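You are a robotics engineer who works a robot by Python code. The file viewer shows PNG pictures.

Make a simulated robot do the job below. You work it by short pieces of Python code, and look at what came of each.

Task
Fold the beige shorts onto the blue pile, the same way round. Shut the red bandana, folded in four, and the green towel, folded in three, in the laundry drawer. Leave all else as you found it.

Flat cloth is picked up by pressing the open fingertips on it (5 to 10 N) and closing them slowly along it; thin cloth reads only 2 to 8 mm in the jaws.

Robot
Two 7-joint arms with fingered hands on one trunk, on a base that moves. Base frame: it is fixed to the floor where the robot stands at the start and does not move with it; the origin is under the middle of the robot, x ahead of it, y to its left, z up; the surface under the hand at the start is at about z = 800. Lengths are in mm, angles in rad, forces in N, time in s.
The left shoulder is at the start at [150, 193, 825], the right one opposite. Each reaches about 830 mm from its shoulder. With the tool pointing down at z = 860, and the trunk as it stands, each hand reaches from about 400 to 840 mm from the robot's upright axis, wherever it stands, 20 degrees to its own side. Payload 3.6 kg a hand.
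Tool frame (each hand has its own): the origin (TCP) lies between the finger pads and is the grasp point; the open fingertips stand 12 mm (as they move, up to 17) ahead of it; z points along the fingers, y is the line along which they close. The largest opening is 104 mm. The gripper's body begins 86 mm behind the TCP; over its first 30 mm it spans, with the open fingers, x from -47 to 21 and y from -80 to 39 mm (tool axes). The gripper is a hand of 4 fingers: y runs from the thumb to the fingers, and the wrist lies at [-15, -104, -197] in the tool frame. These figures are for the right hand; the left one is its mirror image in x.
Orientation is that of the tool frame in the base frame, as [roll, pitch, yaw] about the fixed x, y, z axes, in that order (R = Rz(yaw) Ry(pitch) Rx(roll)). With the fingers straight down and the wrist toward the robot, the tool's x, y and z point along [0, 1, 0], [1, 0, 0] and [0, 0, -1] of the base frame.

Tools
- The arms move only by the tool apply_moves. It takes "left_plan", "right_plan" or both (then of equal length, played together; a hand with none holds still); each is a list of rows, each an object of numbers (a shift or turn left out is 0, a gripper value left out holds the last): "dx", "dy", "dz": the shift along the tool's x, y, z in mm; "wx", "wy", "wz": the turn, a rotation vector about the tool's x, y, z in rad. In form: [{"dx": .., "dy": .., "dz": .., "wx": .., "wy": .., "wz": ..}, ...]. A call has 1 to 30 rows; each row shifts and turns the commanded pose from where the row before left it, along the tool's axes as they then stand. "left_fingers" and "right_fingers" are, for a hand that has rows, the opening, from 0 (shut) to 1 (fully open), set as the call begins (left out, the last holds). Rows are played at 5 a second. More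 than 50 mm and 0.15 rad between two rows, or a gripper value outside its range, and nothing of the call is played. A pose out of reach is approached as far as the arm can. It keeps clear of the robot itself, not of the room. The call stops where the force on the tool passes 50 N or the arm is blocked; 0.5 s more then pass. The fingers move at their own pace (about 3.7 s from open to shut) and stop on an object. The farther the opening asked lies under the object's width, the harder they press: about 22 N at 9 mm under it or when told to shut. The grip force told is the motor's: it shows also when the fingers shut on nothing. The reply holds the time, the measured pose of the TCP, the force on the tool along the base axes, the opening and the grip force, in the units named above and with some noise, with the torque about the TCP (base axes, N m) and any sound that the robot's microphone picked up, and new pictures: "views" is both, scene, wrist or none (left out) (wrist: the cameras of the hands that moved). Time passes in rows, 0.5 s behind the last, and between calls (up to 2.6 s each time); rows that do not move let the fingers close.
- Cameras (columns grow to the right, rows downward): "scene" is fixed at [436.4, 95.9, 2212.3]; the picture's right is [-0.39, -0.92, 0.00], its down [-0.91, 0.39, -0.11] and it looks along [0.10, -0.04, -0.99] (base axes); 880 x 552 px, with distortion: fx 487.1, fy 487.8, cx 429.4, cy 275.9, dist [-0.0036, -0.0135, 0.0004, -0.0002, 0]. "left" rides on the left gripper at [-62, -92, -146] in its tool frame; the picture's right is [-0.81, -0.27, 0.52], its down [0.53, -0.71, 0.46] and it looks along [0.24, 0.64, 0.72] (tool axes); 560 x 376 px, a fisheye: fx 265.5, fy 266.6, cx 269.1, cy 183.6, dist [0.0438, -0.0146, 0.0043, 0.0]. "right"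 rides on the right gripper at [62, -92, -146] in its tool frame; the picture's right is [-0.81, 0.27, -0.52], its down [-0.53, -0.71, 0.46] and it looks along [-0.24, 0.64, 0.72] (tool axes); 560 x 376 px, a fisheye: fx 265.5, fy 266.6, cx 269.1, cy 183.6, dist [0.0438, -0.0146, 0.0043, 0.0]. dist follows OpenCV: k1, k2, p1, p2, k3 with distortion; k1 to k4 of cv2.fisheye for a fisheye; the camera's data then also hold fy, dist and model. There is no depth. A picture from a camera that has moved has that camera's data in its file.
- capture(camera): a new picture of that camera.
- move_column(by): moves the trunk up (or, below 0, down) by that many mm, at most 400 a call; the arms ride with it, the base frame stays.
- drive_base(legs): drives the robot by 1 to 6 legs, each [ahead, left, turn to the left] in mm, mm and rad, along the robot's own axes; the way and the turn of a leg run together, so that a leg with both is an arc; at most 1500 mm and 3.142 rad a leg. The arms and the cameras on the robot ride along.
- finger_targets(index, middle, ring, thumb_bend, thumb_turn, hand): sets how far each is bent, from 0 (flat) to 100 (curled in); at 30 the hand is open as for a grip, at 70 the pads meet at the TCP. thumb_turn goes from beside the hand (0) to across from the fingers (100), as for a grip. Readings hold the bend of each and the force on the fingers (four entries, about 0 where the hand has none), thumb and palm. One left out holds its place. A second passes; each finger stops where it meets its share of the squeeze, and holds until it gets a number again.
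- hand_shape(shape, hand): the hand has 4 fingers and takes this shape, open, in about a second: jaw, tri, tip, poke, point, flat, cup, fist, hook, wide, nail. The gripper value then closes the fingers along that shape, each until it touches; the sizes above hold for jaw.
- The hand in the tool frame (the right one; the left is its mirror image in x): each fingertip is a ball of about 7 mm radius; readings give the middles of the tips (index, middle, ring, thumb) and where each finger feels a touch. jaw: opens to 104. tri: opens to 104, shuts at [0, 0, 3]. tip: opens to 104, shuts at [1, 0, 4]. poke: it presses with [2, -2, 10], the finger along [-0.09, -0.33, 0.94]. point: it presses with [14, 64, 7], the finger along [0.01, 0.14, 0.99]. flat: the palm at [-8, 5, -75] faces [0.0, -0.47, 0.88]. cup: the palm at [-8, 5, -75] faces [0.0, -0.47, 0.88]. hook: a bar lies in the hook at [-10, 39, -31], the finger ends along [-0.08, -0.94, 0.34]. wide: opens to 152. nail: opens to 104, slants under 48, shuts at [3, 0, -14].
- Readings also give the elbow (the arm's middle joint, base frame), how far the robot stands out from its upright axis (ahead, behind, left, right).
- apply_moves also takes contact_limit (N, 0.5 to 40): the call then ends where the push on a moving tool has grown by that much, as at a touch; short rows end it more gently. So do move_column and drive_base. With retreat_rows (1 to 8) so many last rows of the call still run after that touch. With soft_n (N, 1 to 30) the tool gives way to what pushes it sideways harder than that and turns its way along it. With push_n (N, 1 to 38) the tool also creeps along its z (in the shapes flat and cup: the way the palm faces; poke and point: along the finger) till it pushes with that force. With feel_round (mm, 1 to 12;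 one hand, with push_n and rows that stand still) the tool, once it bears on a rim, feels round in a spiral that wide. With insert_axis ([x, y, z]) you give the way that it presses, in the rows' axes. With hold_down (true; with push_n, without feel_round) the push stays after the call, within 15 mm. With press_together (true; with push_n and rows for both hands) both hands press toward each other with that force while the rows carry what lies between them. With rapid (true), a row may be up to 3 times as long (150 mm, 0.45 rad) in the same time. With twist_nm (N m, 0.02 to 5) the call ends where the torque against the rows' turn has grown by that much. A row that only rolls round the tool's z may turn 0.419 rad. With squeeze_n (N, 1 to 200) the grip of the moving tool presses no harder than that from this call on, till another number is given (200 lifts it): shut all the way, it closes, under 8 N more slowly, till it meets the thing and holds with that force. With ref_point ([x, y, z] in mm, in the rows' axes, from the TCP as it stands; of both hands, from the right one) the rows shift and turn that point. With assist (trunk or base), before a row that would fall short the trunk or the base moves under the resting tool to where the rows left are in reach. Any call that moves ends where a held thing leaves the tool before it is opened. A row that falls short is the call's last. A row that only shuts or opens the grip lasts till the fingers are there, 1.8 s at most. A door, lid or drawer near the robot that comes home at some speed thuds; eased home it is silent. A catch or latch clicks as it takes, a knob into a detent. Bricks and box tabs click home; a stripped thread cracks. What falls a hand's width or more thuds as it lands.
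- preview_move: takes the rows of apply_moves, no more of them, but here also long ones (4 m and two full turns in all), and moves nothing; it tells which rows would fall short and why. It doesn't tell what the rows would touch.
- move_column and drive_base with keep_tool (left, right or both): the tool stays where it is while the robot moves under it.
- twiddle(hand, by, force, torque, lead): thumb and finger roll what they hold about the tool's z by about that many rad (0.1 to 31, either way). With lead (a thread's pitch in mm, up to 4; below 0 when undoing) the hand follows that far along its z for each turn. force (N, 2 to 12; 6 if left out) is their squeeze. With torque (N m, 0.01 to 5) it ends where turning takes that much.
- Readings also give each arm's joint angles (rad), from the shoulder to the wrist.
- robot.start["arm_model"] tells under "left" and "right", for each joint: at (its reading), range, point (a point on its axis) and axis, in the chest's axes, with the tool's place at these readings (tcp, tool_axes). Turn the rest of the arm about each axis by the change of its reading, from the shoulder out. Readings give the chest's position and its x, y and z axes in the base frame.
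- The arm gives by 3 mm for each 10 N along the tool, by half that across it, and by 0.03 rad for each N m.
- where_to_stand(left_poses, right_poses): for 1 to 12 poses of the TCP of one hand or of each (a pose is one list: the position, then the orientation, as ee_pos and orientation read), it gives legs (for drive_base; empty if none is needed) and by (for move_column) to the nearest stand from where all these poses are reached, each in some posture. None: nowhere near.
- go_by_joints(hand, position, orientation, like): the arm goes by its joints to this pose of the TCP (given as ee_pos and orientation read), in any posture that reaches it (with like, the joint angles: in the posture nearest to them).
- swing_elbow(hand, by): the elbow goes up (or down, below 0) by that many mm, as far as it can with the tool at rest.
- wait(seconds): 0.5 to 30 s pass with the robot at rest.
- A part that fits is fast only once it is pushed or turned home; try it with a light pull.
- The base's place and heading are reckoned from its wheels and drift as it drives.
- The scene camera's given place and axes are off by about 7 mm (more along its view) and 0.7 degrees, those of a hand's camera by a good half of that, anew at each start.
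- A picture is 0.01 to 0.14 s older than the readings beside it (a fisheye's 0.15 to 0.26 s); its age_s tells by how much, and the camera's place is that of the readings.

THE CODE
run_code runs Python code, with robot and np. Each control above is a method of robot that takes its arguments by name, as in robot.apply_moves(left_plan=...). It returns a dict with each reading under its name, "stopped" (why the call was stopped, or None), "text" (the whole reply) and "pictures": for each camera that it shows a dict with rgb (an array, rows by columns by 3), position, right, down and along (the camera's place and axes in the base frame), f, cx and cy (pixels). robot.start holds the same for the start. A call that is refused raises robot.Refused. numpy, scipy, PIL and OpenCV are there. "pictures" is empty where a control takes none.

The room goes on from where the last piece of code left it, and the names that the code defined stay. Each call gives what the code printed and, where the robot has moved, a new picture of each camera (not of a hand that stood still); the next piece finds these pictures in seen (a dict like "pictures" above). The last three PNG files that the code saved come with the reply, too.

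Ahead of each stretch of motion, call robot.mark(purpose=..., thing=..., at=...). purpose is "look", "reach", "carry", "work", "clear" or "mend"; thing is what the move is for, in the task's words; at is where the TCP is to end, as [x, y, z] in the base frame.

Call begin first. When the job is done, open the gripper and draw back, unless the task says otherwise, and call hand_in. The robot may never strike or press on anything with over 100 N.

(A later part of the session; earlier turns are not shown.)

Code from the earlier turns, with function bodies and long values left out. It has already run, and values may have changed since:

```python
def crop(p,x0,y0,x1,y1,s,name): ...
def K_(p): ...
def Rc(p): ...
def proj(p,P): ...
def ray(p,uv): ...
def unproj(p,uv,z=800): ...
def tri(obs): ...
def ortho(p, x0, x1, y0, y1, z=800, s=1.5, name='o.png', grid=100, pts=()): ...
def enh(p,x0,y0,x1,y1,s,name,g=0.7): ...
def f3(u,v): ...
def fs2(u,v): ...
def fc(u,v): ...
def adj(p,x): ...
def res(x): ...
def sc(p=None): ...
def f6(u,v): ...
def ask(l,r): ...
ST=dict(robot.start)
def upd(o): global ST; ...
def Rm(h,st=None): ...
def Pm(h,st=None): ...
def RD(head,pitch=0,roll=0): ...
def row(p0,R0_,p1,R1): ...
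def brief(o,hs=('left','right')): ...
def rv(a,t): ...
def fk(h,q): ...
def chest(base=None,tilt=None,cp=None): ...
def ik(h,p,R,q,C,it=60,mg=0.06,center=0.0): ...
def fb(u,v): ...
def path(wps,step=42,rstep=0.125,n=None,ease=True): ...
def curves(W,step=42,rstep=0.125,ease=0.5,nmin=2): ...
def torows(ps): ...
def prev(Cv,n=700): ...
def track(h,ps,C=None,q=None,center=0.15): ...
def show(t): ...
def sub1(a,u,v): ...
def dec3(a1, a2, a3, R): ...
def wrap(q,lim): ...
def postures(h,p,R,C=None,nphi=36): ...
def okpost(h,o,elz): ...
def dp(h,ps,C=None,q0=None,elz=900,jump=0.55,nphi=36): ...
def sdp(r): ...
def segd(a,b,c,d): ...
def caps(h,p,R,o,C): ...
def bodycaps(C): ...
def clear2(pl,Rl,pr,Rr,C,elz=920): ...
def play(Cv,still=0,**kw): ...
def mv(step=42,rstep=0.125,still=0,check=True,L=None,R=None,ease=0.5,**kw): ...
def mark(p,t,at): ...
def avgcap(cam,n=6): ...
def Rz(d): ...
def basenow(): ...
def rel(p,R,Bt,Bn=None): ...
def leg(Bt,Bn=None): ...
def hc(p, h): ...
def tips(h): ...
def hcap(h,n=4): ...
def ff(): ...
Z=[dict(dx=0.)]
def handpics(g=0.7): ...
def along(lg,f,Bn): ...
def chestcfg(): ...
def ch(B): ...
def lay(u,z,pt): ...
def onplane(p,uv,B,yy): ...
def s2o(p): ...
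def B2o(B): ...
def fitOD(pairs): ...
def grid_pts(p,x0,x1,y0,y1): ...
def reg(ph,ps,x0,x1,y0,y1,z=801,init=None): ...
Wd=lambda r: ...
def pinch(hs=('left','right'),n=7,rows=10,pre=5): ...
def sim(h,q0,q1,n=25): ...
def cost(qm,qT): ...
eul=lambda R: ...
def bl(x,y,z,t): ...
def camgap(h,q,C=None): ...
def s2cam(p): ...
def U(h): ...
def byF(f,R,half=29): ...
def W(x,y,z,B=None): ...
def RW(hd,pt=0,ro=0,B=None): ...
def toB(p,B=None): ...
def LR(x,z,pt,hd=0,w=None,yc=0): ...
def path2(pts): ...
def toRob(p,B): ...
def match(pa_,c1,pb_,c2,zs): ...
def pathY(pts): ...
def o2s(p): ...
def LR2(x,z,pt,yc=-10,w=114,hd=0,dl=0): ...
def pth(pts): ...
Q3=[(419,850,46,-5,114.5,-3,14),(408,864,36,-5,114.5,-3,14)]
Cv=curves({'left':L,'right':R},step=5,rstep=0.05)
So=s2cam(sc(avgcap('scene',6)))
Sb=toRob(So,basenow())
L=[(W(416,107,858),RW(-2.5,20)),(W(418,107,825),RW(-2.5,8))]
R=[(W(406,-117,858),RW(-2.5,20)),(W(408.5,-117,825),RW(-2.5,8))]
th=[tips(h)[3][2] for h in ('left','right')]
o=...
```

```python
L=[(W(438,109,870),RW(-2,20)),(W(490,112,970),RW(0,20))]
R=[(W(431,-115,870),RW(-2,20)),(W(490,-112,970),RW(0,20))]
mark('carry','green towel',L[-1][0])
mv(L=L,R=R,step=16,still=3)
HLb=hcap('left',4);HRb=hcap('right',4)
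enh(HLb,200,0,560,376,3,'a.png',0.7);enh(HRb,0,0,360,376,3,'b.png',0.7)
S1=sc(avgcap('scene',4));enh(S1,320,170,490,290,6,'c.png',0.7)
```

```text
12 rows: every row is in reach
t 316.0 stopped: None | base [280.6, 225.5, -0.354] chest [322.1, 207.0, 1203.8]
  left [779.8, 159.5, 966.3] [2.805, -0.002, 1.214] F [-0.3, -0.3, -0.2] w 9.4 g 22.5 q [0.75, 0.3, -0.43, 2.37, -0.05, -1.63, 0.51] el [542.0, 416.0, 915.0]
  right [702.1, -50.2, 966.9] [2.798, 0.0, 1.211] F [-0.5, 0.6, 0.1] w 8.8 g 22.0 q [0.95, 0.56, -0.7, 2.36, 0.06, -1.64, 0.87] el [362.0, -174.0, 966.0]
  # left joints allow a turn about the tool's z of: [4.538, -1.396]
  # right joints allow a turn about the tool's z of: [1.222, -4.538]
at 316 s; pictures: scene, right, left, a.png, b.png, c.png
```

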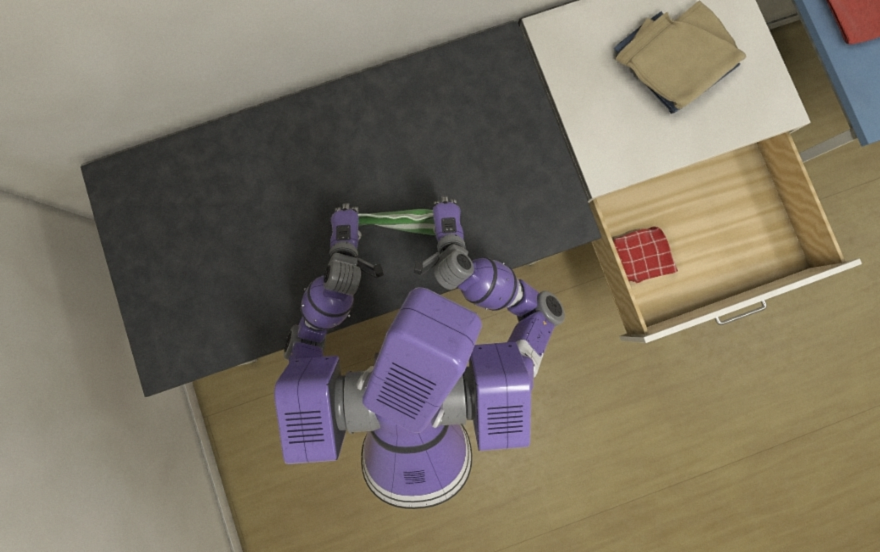

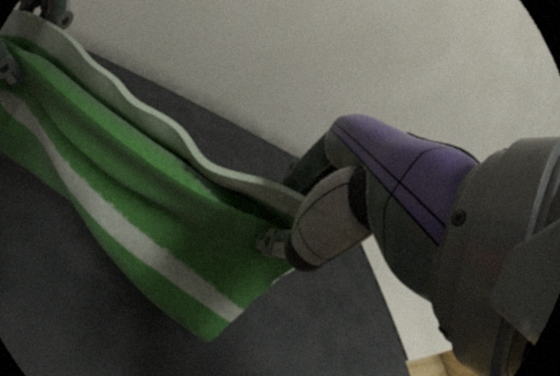

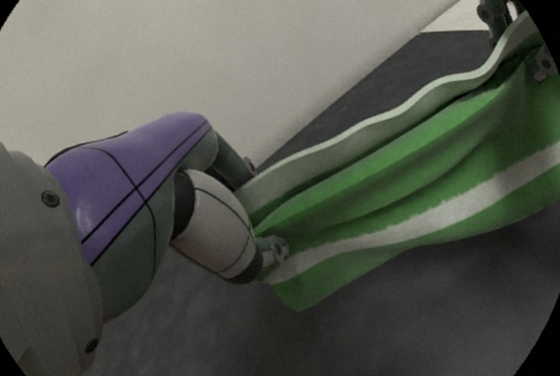

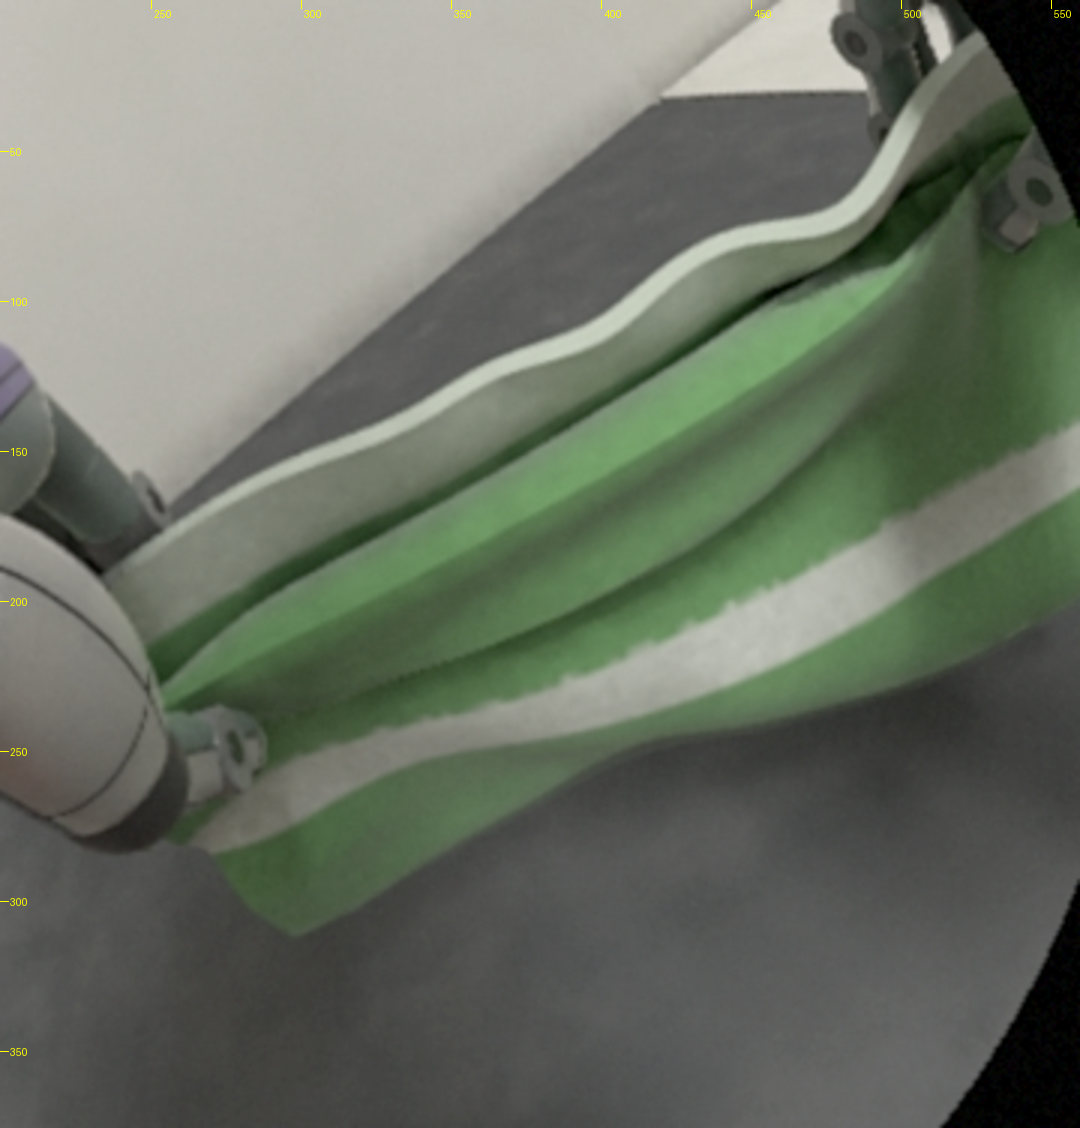

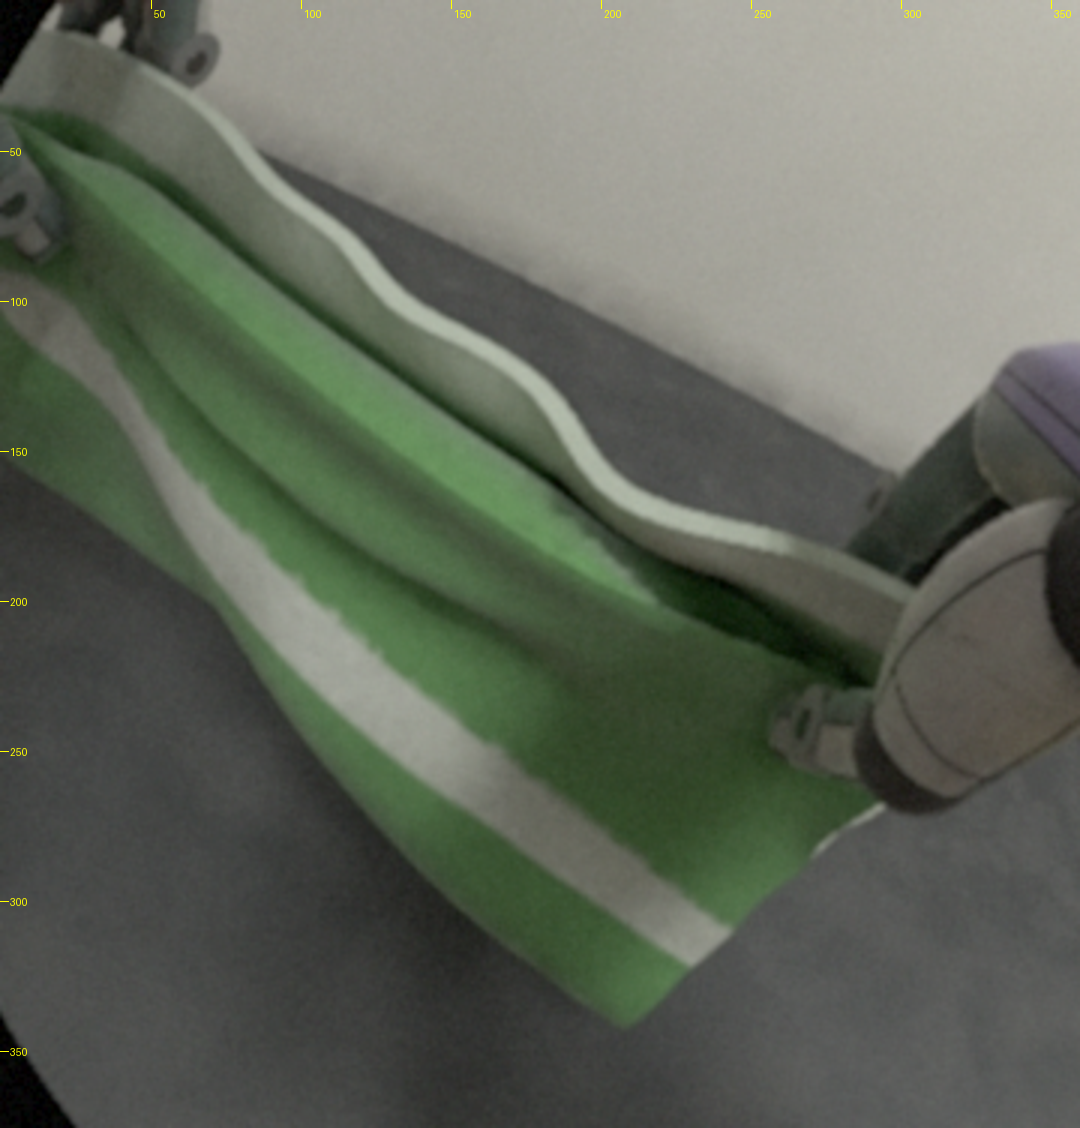

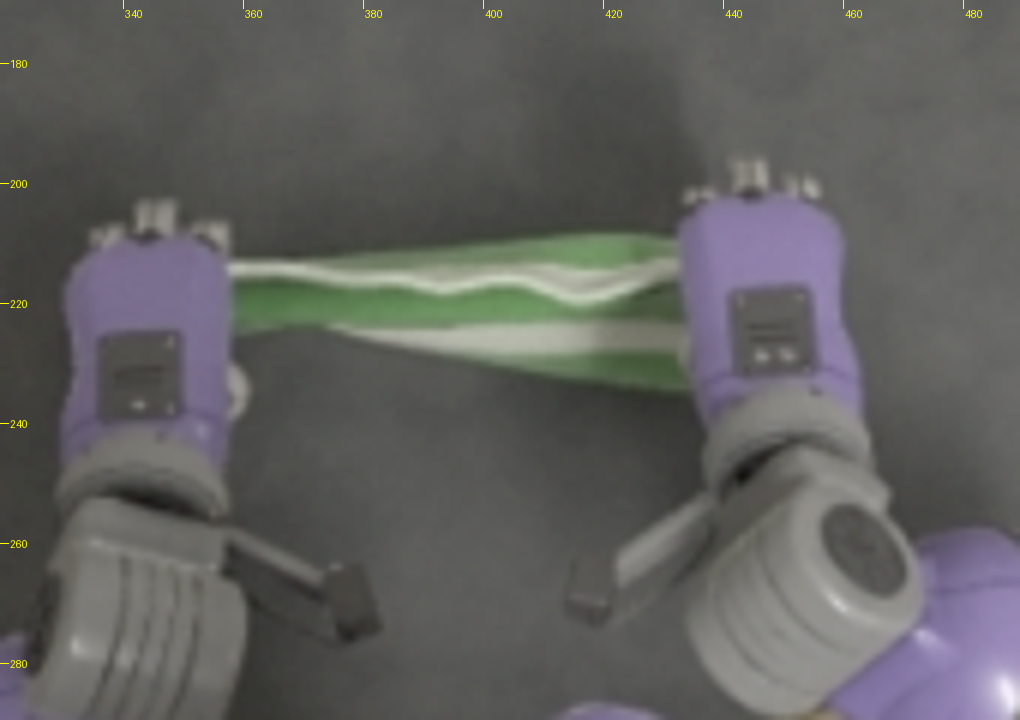

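```python
print(tri([(HLb,(415,247)),(HRb,(72,200))]))
B11=B2o((-18,-921,-3.4));Bm=B2o((-5,-120,-3.4));print(B11,Bm)
legs=[leg(Bm),leg(B11,Bm)];print(legs)
mark('carry','green towel',W(490,112,970,B11))
o=robot.drive_base(legs=legs);brief(o)
```

```text
(array([743.77790193,  84.79351994, 887.34006392]), [array([-1.1, -2.5]), array([-1.7,  2.1])])
(np.float64(-27.607772511127564), np.float64(-911.7471654134905), np.float64(-5.255137571786937)) (np.float64(11.31586776149561), np.float64(-111.58783738692327), np.float64(-5.255137571786937))
[[-188.66187089115544, -389.383627678622, 0.26228054672705803], [34.52728747133635, -800.3610850234235, 0.0]]
t 327.4 stopped: None | base [-44.3, -908.7, -0.114] chest [0.0, -911.3, 1203.8]
  left [456.6, -848.7, 966.3] [2.805, -0.002, 1.453] F [-0.4, -0.9, -0.2] w 8.8 g 21.5 q [0.75, 0.3, -0.43, 2.36, -0.05, -1.63, 0.51] el [164.0, -656.0, 915.0]
  right [430.1, -1071.0, 966.4] [2.798, 0.0, 1.45] F [-0.4, 0.6, 0.3] w 8.4 g 22.2 q [0.95, 0.56, -0.7, 2.36, 0.06, -1.64, 0.87] el [128.0, -1272.0, 966.0]
at 328 s; pictures: scene, right, left
```

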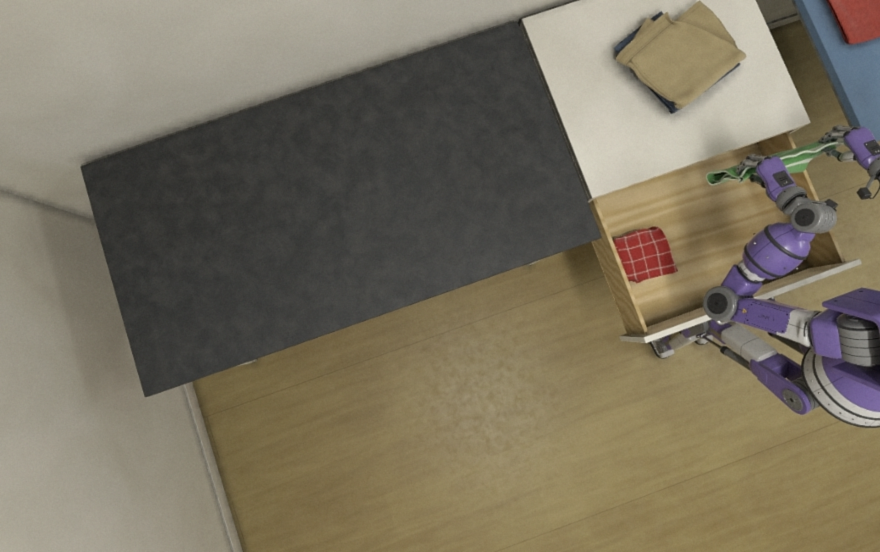

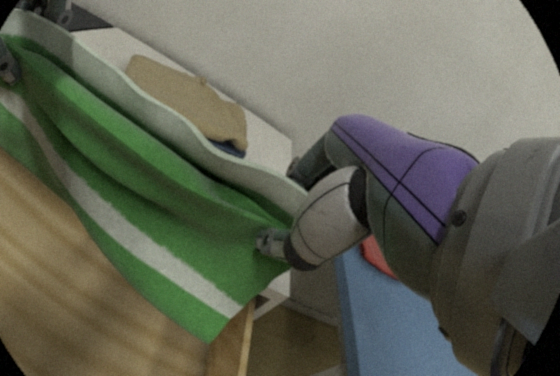

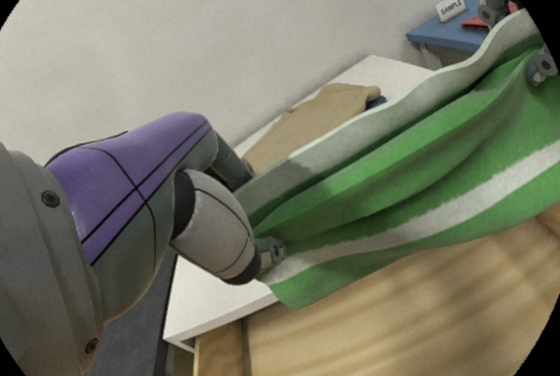

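```python
HLc=hcap('left',6);HRc=hcap('right',6);S2=sc(avgcap('scene',6))
enh(HLc,130,270,300,376,6,'a.png',0.8);enh(HRc,190,250,340,376,6,'b.png',0.6);enh(S2,580,90,880,360,4,'c.png',0.8)
```

```text
at 328 s; pictures: a.png, b.png, c.png
```

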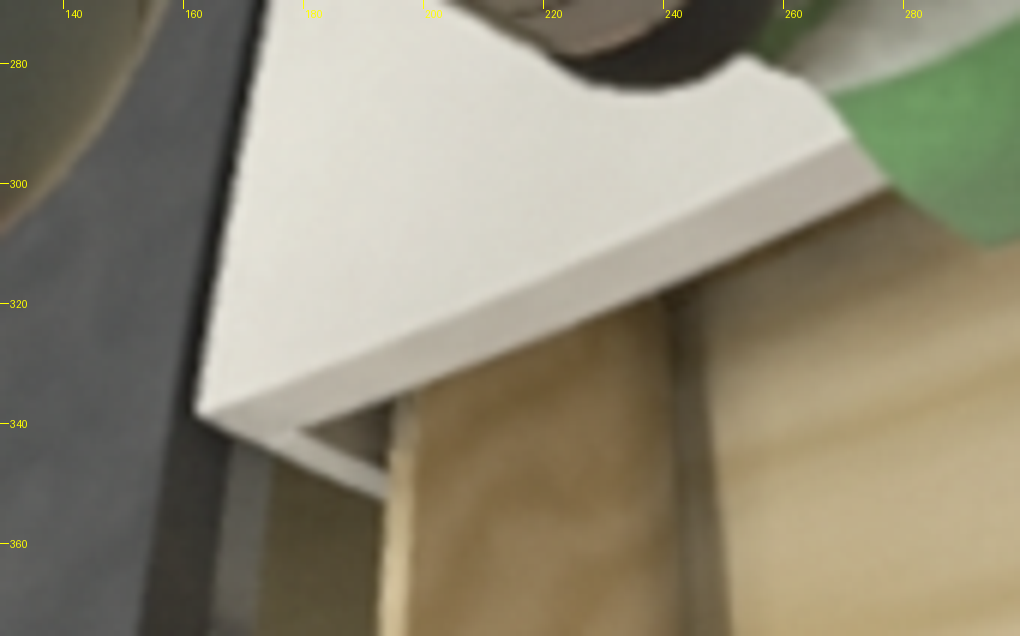

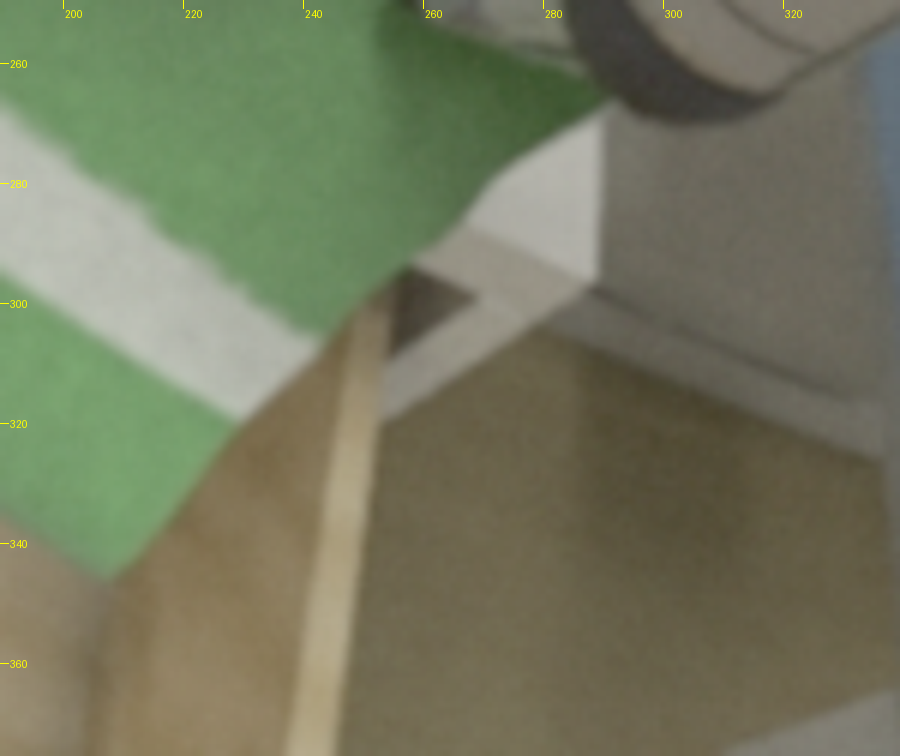

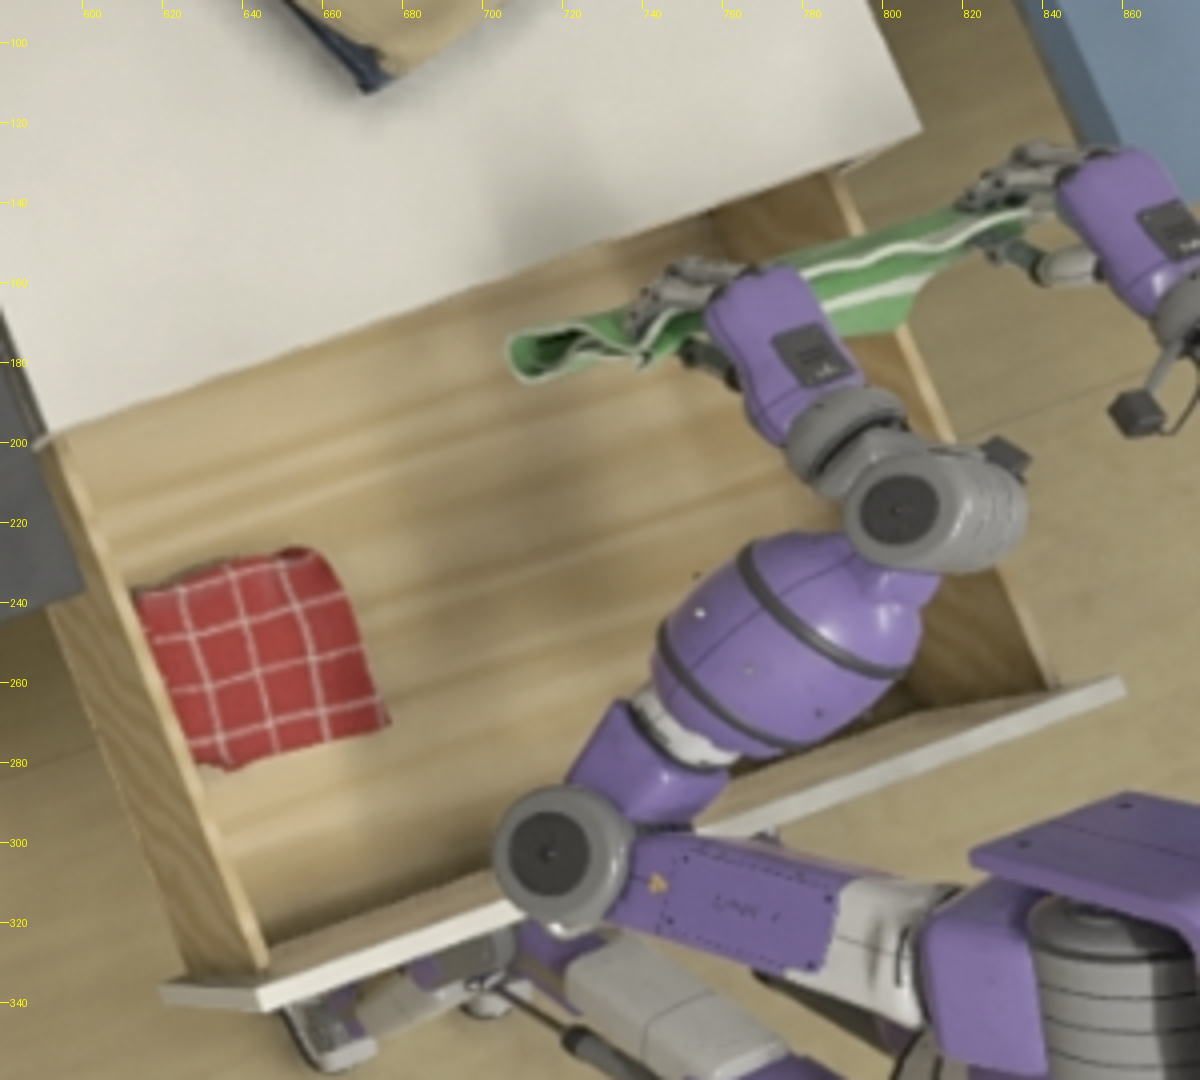

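```python
sl=unproj(S2,[(592,197.5),(810,121.5)],800);ol=unproj(HLc,[(162,338)],800)[0];orr=unproj(HRc,[(289.5,295.5)],800)[0]
print(sl.round(0),ol.round(0),orr.round(0),np.linalg.norm(sl[0]-sl[1]),np.linalg.norm(ol-orr))
fitOD([(sl[0][:2],ol[:2]),(sl[1][:2],orr[:2])])
So=s2cam(S2);Sb=toRob(So,basenow())
f=lambda P:[toB(q).round(0).tolist() for q in P]
print('dresser',f([ol,orr]))
print('panel outer top',f(unproj(So,[(644.5,342),(861,262.5)],769)),'inner',f(unproj(So,[(643,337),(859,258)],769)))
print('right wall top inner',f(unproj(HRc,[(248.5,305),(243,340),(237.5,374)],725)),'left',f(unproj(HLc,[(198,340),(197,372)],725)))
print('bandana',f(unproj(So,[(657,226),(677,270)],606)))
print('floor/right wall',f(unproj(HRc,[(208,346),(204,374)],600)))
print(f([Pm('left'),Pm('right')]),'pack left end',f(unproj(So,[(707,178)],850)))
```

```text
[[  593.  -493.   800.]
 [  552. -1208.   800.]] [ 590. -505.  800.] [  512. -1230.   800.] 716.4279037970766 729.2442217709587
OD -2.76 [ 572. -850.] [-21. -17.] [[-1.0, -6.0], [1.0, 6.0]]
dresser [[584.0, 473.0, 800.0], [590.0, -256.0, 800.0]]
panel outer top [[133.0, 462.0, 769.0], [138.0, -250.0, 769.0]] inner [[148.0, 461.0, 769.0], [152.0, -249.0, 769.0]]
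right wall top inner [[596.0, -228.0, 725.0], [530.0, -228.0, 725.0], [474.0, -228.0, 725.0]] left [[606.0, 455.0, 725.0], [535.0, 452.0, 725.0]]
bandana [[449.0, 215.0, 606.0], [290.0, 207.0, 606.0]]
floor/right wall [[553.0, -222.0, 600.0], [497.0, -227.0, 600.0]]
[[491.0, 117.0, 966.0], [490.0, -107.0, 966.0]] pack left end [[523.0, 152.0, 850.0]]
at 328 s; pictures: none, as the robot has not moved
```

```python
def LR3(x,z,pt,yc=0,w=112.5): return (W(x,yc+w,z),RW(0,pt)),(W(x,yc-w,z),RW(0,pt))
def pth3(pts):
    q=[LR3(*p) for p in pts];return [a for a,b in q],[b for a,b in q]
D1=[(492,880,26,2),(505,770,32,0),(505,732,32,0),(468,712,27,0),(430,672,17,0),(402,640,7,0)]
L,R=pth3(D1);Cv=curves({'left':L,'right':R},step=22,rstep=0.1);t=prev(Cv)
if 'fall short' not in t:
    mark('carry','green towel',L[-1][0])
    L,R=pth3(D1[:4]);mv(L=L,R=R,step=24,rstep=0.1,still=1)
    print([toB(ST[h+'_elbow']).round(0) for h in ('left','right')])
```

```text
19 rows: every row is in reach
13 rows: every row is in reach
t 330.9 stopped: None | base [-44.3, -908.9, -0.114] chest [-0.4, -911.5, 1203.7]
  left [432.9, -850.5, 712.1] [2.669, 0.002, 1.462] F [-0.1, -0.8, 0.1] w 7.0 g 21.8 q [0.26, 0.23, -0.44, 1.78, -0.71, -0.6, 0.96] el [13.0, -660.0, 889.0]
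  right [407.2, -1073.6, 712.2] [2.669, 0.002, 1.46] F [-0.3, 0.2, 0.5] w 8.0 g 22.1 q [0.49, 0.53, -0.86, 1.78, -0.74, -0.85, 1.4] el [10.0, -1247.0, 916.0]
  # left joints allow a turn about the tool's z of: [1.92, -0.349]
  # right joints allow a turn about the tool's z of: [2.269, -1.92]
[array([ 29., 254., 889.]), array([  92., -330.,  916.])]
at 331 s; pictures: scene, right, left
```

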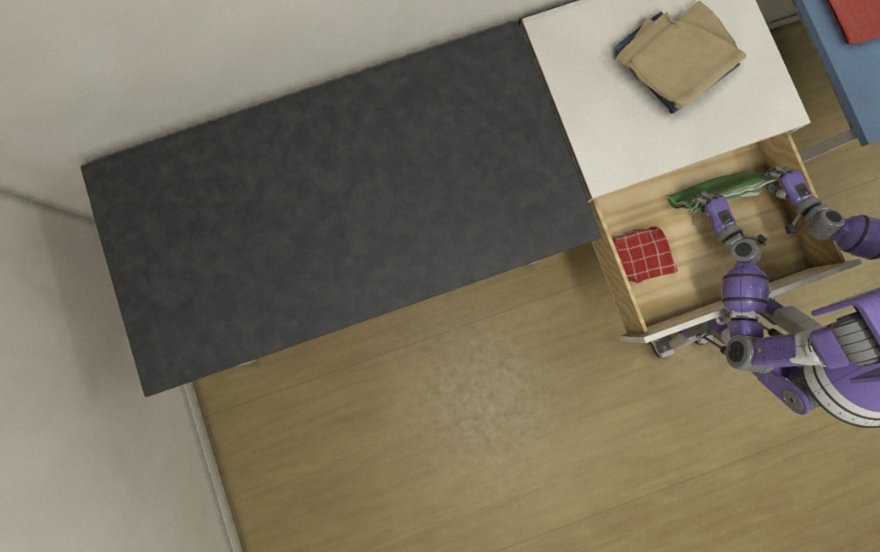

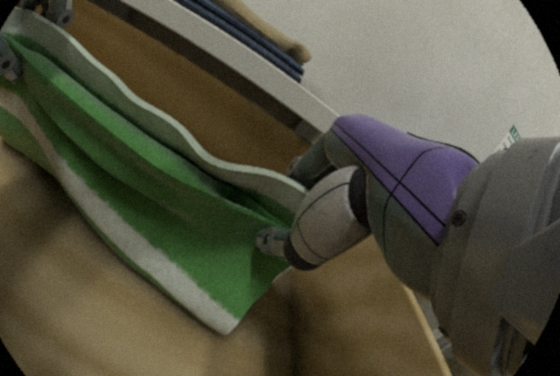

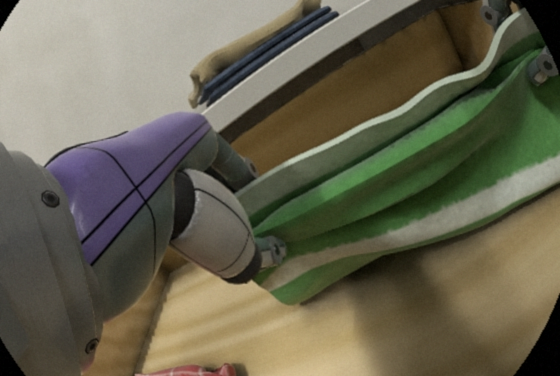

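```python
S3=sc(avgcap('scene',6));enh(S3,650,150,810,250,7,'a.png',0.8)
HLd=hcap('left',4);enh(HLd,220,180,480,376,4,'b.png',0.7)
Ld=toRob(HLd,basenow());print([unproj(Ld,[(298,304)],z)[0].round(0) for z in (600,610,620)])
Sb=toRob(s2cam(S3),basenow());print([unproj(Sb,[(668,198),(673,208)],z).round(0).tolist() for z in (610,630)])
```

```text
[array([503., 156., 600.]), array([494., 151., 610.]), array([485., 146., 620.])]
[[[526.0, 147.0, 610.0], [489.0, 144.0, 610.0]], [[524.0, 158.0, 630.0], [487.0, 155.0, 630.0]]]
at 331 s; pictures: a.png, b.png
```

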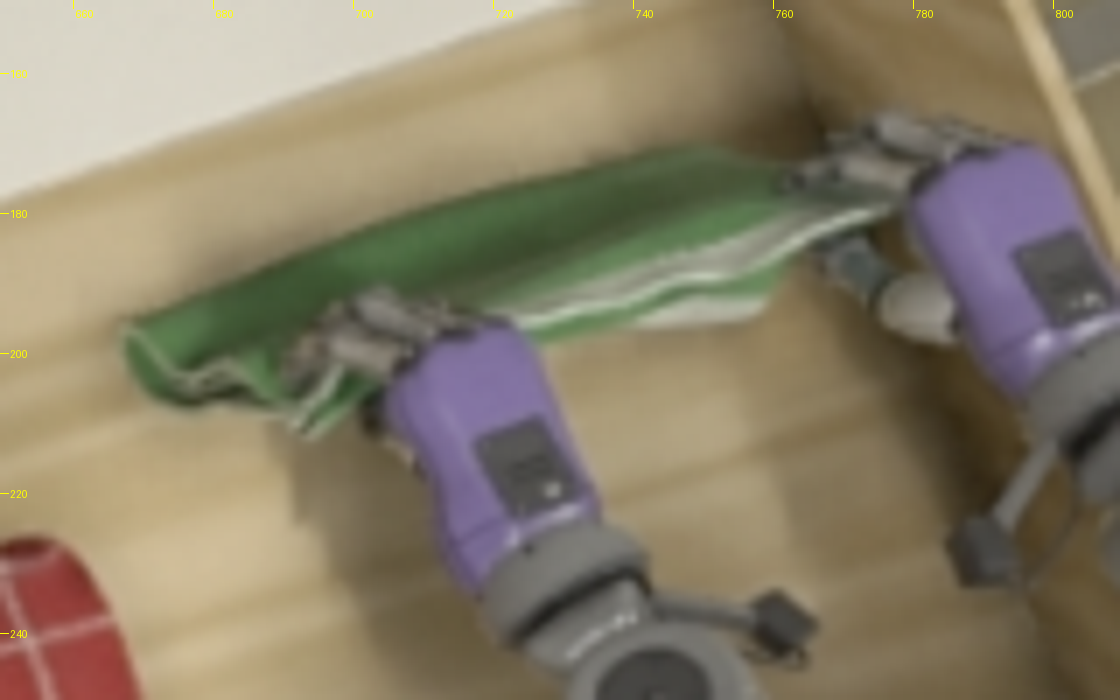

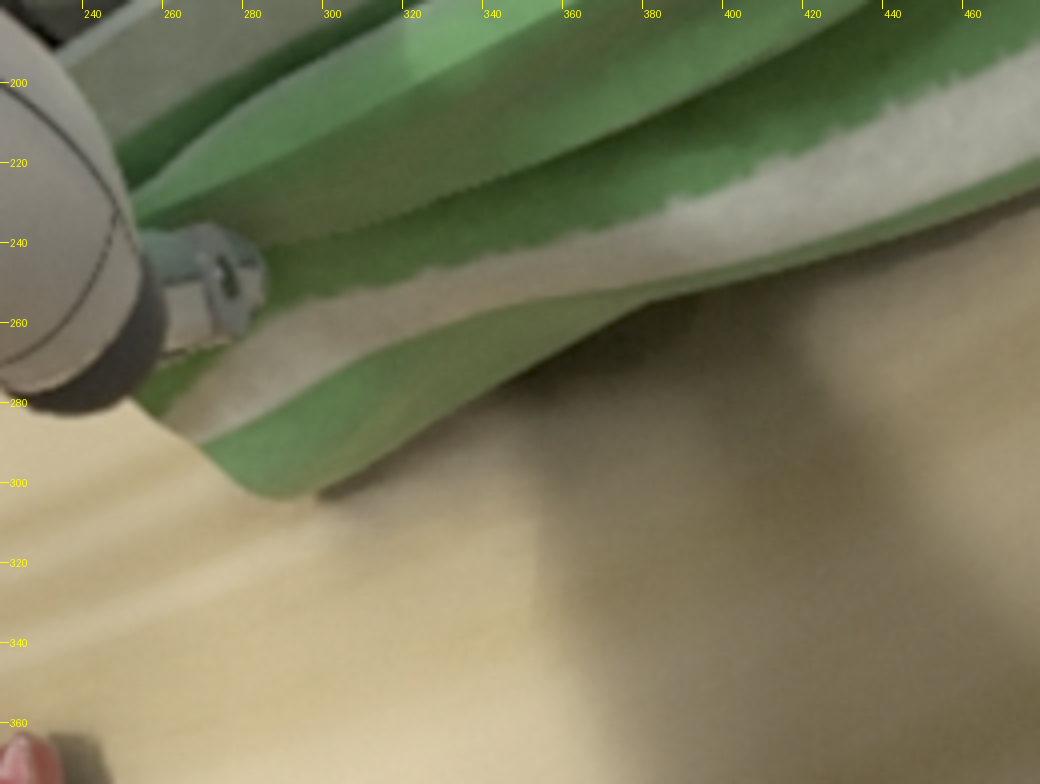

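```python
L,R=pth3([(428,676,17,0),(392,640,7,0)]);mark('carry','green towel',L[-1][0])
mv(L=L,R=R,step=16,rstep=0.08,still=2)
print([toB(ST[h+'_elbow']).round(0) for h in ('left','right')])
S3=sc(avgcap('scene',6));enh(S3,650,150,810,270,6,'a.png',0.8)
```

```text
8 rows: every row is in reach
t 333.9 stopped: None | base [-44.3, -908.9, -0.114] chest [-0.3, -911.5, 1203.6]
  left [358.6, -840.7, 640.1] [3.018, 0.0, 1.45] F [0.3, -0.6, 0.5] w 4.2 g 22.2 q [0.25, 0.32, -0.54, 1.76, -0.38, -0.81, 0.82] el [14.0, -635.0, 895.0]
  right [332.9, -1064.7, 640.3] [3.018, -0.007, 1.453] F [-0.1, 0.8, 0.9] w 4.9 g 22.2 q [0.48, 0.56, -0.92, 1.76, -0.38, -0.94, 1.24] el [4.0, -1252.0, 918.0]
  # left joints allow a turn about the tool's z of: [1.222, -0.524]
  # right joints allow a turn about the tool's z of: [2.967, -1.571]
[array([ 27., 279., 895.]), array([  87., -335.,  918.])]
at 334 s; pictures: scene, right, left, a.png
```

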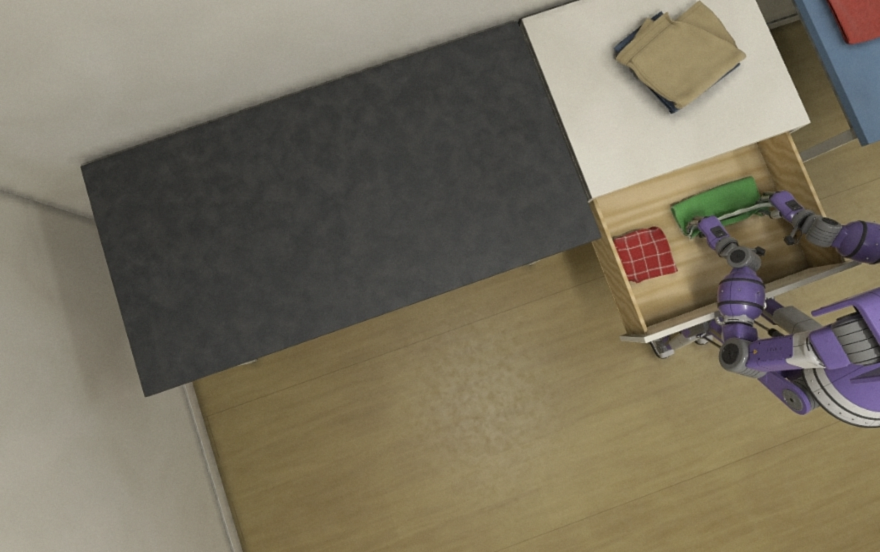

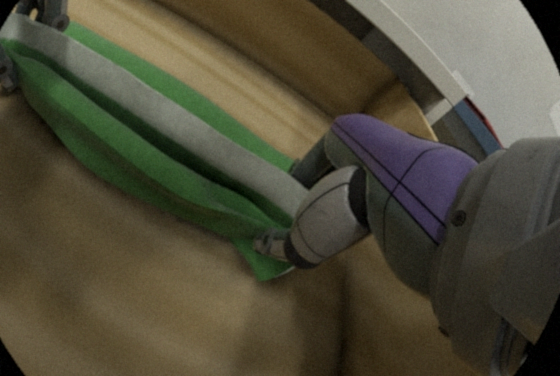

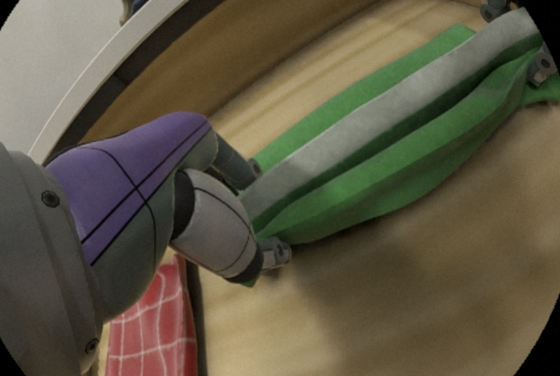

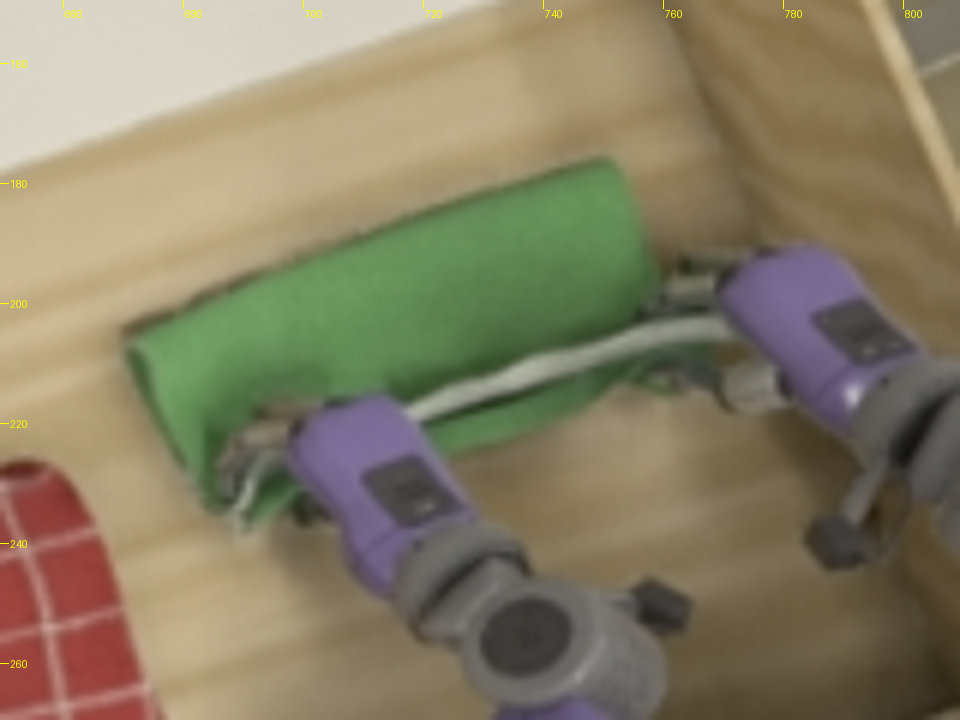

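```python
L,R=pth3([(384,641,6,0),(356,650,5,0)]);mark('clear','green towel',L[-1][0])
Cv=curves({'left':L,'right':R},step=4.5,rstep=0.05)
for h in Cv: Cv[h]=[Cv[h][0]]*4+Cv[h]
t=prev(Cv)
if 'fall short' not in t:
    play(Cv,still=3,left_fingers=0.85,right_fingers=0.85)
    print([toB(ST[h+'_elbow']).round(0) for h in ('left','right')])
    S3=sc(avgcap('scene',6));enh(S3,650,150,810,270,6,'a.png',0.8)
```

```text
14 rows: every row is in reach
t 338.2 stopped: None | base [-44.3, -908.9, -0.114] chest [-0.5, -911.5, 1204.1]
  left [321.9, -837.6, 650.0] [3.053, -0.002, 1.459] F [0.0, 0.1, 0.3] w 87.5 g 0.1 q [0.16, 0.35, -0.55, 1.87, -0.4, -0.88, 0.84] el [-10.0, -624.0, 902.0]
  right [296.5, -1061.9, 650.0] [3.058, 0.003, 1.461] F [-0.1, -0.4, 0.6] w 87.1 g 0.0 q [0.41, 0.6, -0.92, 1.88, -0.38, -1.01, 1.22] el [-17.0, -1262.0, 924.0]
  # left joints allow a turn about the tool's z of: [1.396, -0.524]
  # right joints allow a turn about the tool's z of: [2.618, -1.571]
[array([  2., 287., 902.]), array([  67., -348.,  924.])]
at 338 s; pictures: scene, right, left, a.png
```

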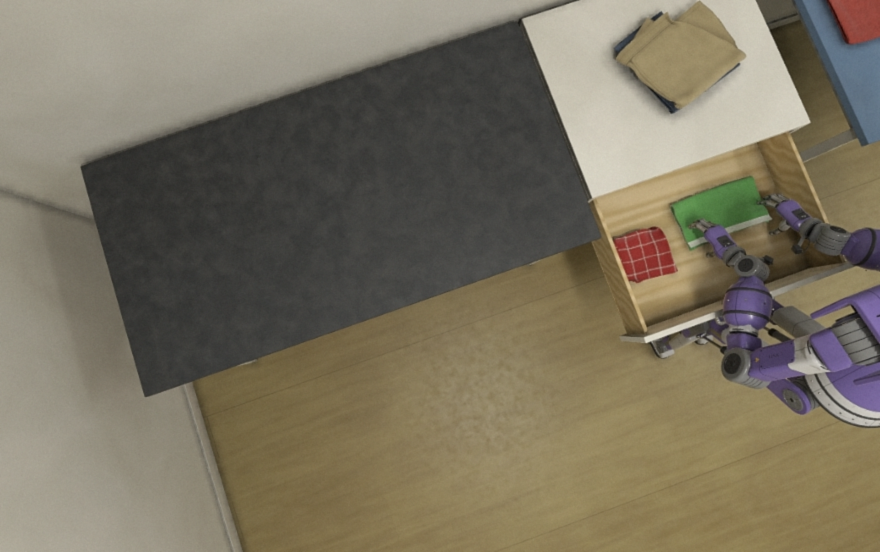

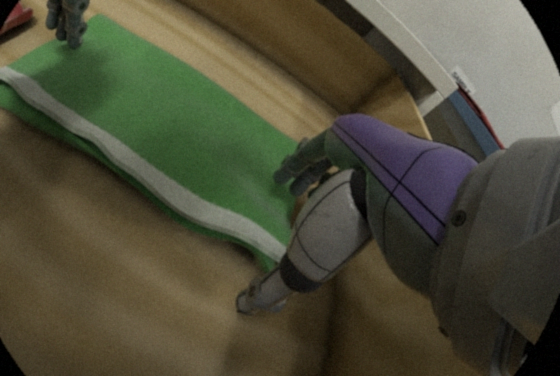

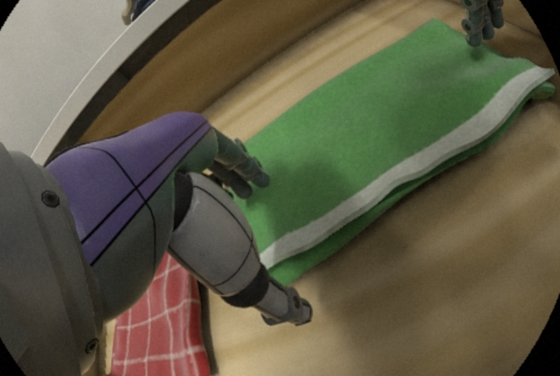

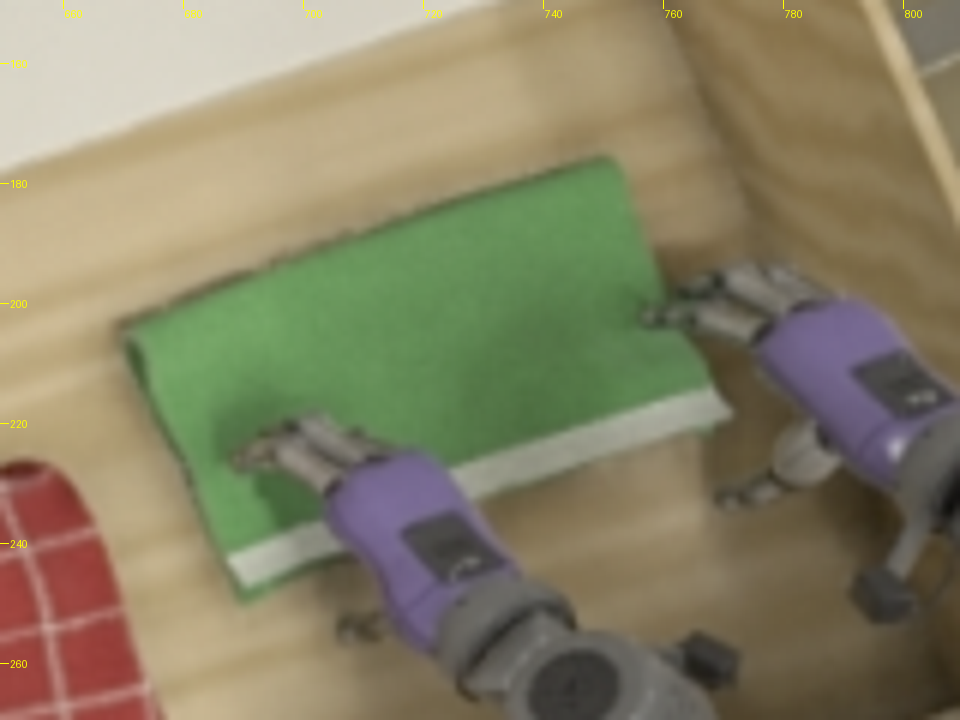

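```python
HLe=hcap('left',8);HRe=hcap('right',8)
enh(HLe,380,10,560,200,5,'a.png',0.6);enh(HRe,130,110,330,310,5,'b.png',0.55)
Sb=toRob(s2cam(S3),basenow());ortho(Sb,260,580,-240,420,z=612,s=1.7,name='o.png',grid=20)
Le=toRob(HLe,basenow());Re=toRob(HRe,basenow())
```

```text
at 338 s; pictures: a.png, b.png, o.png
```

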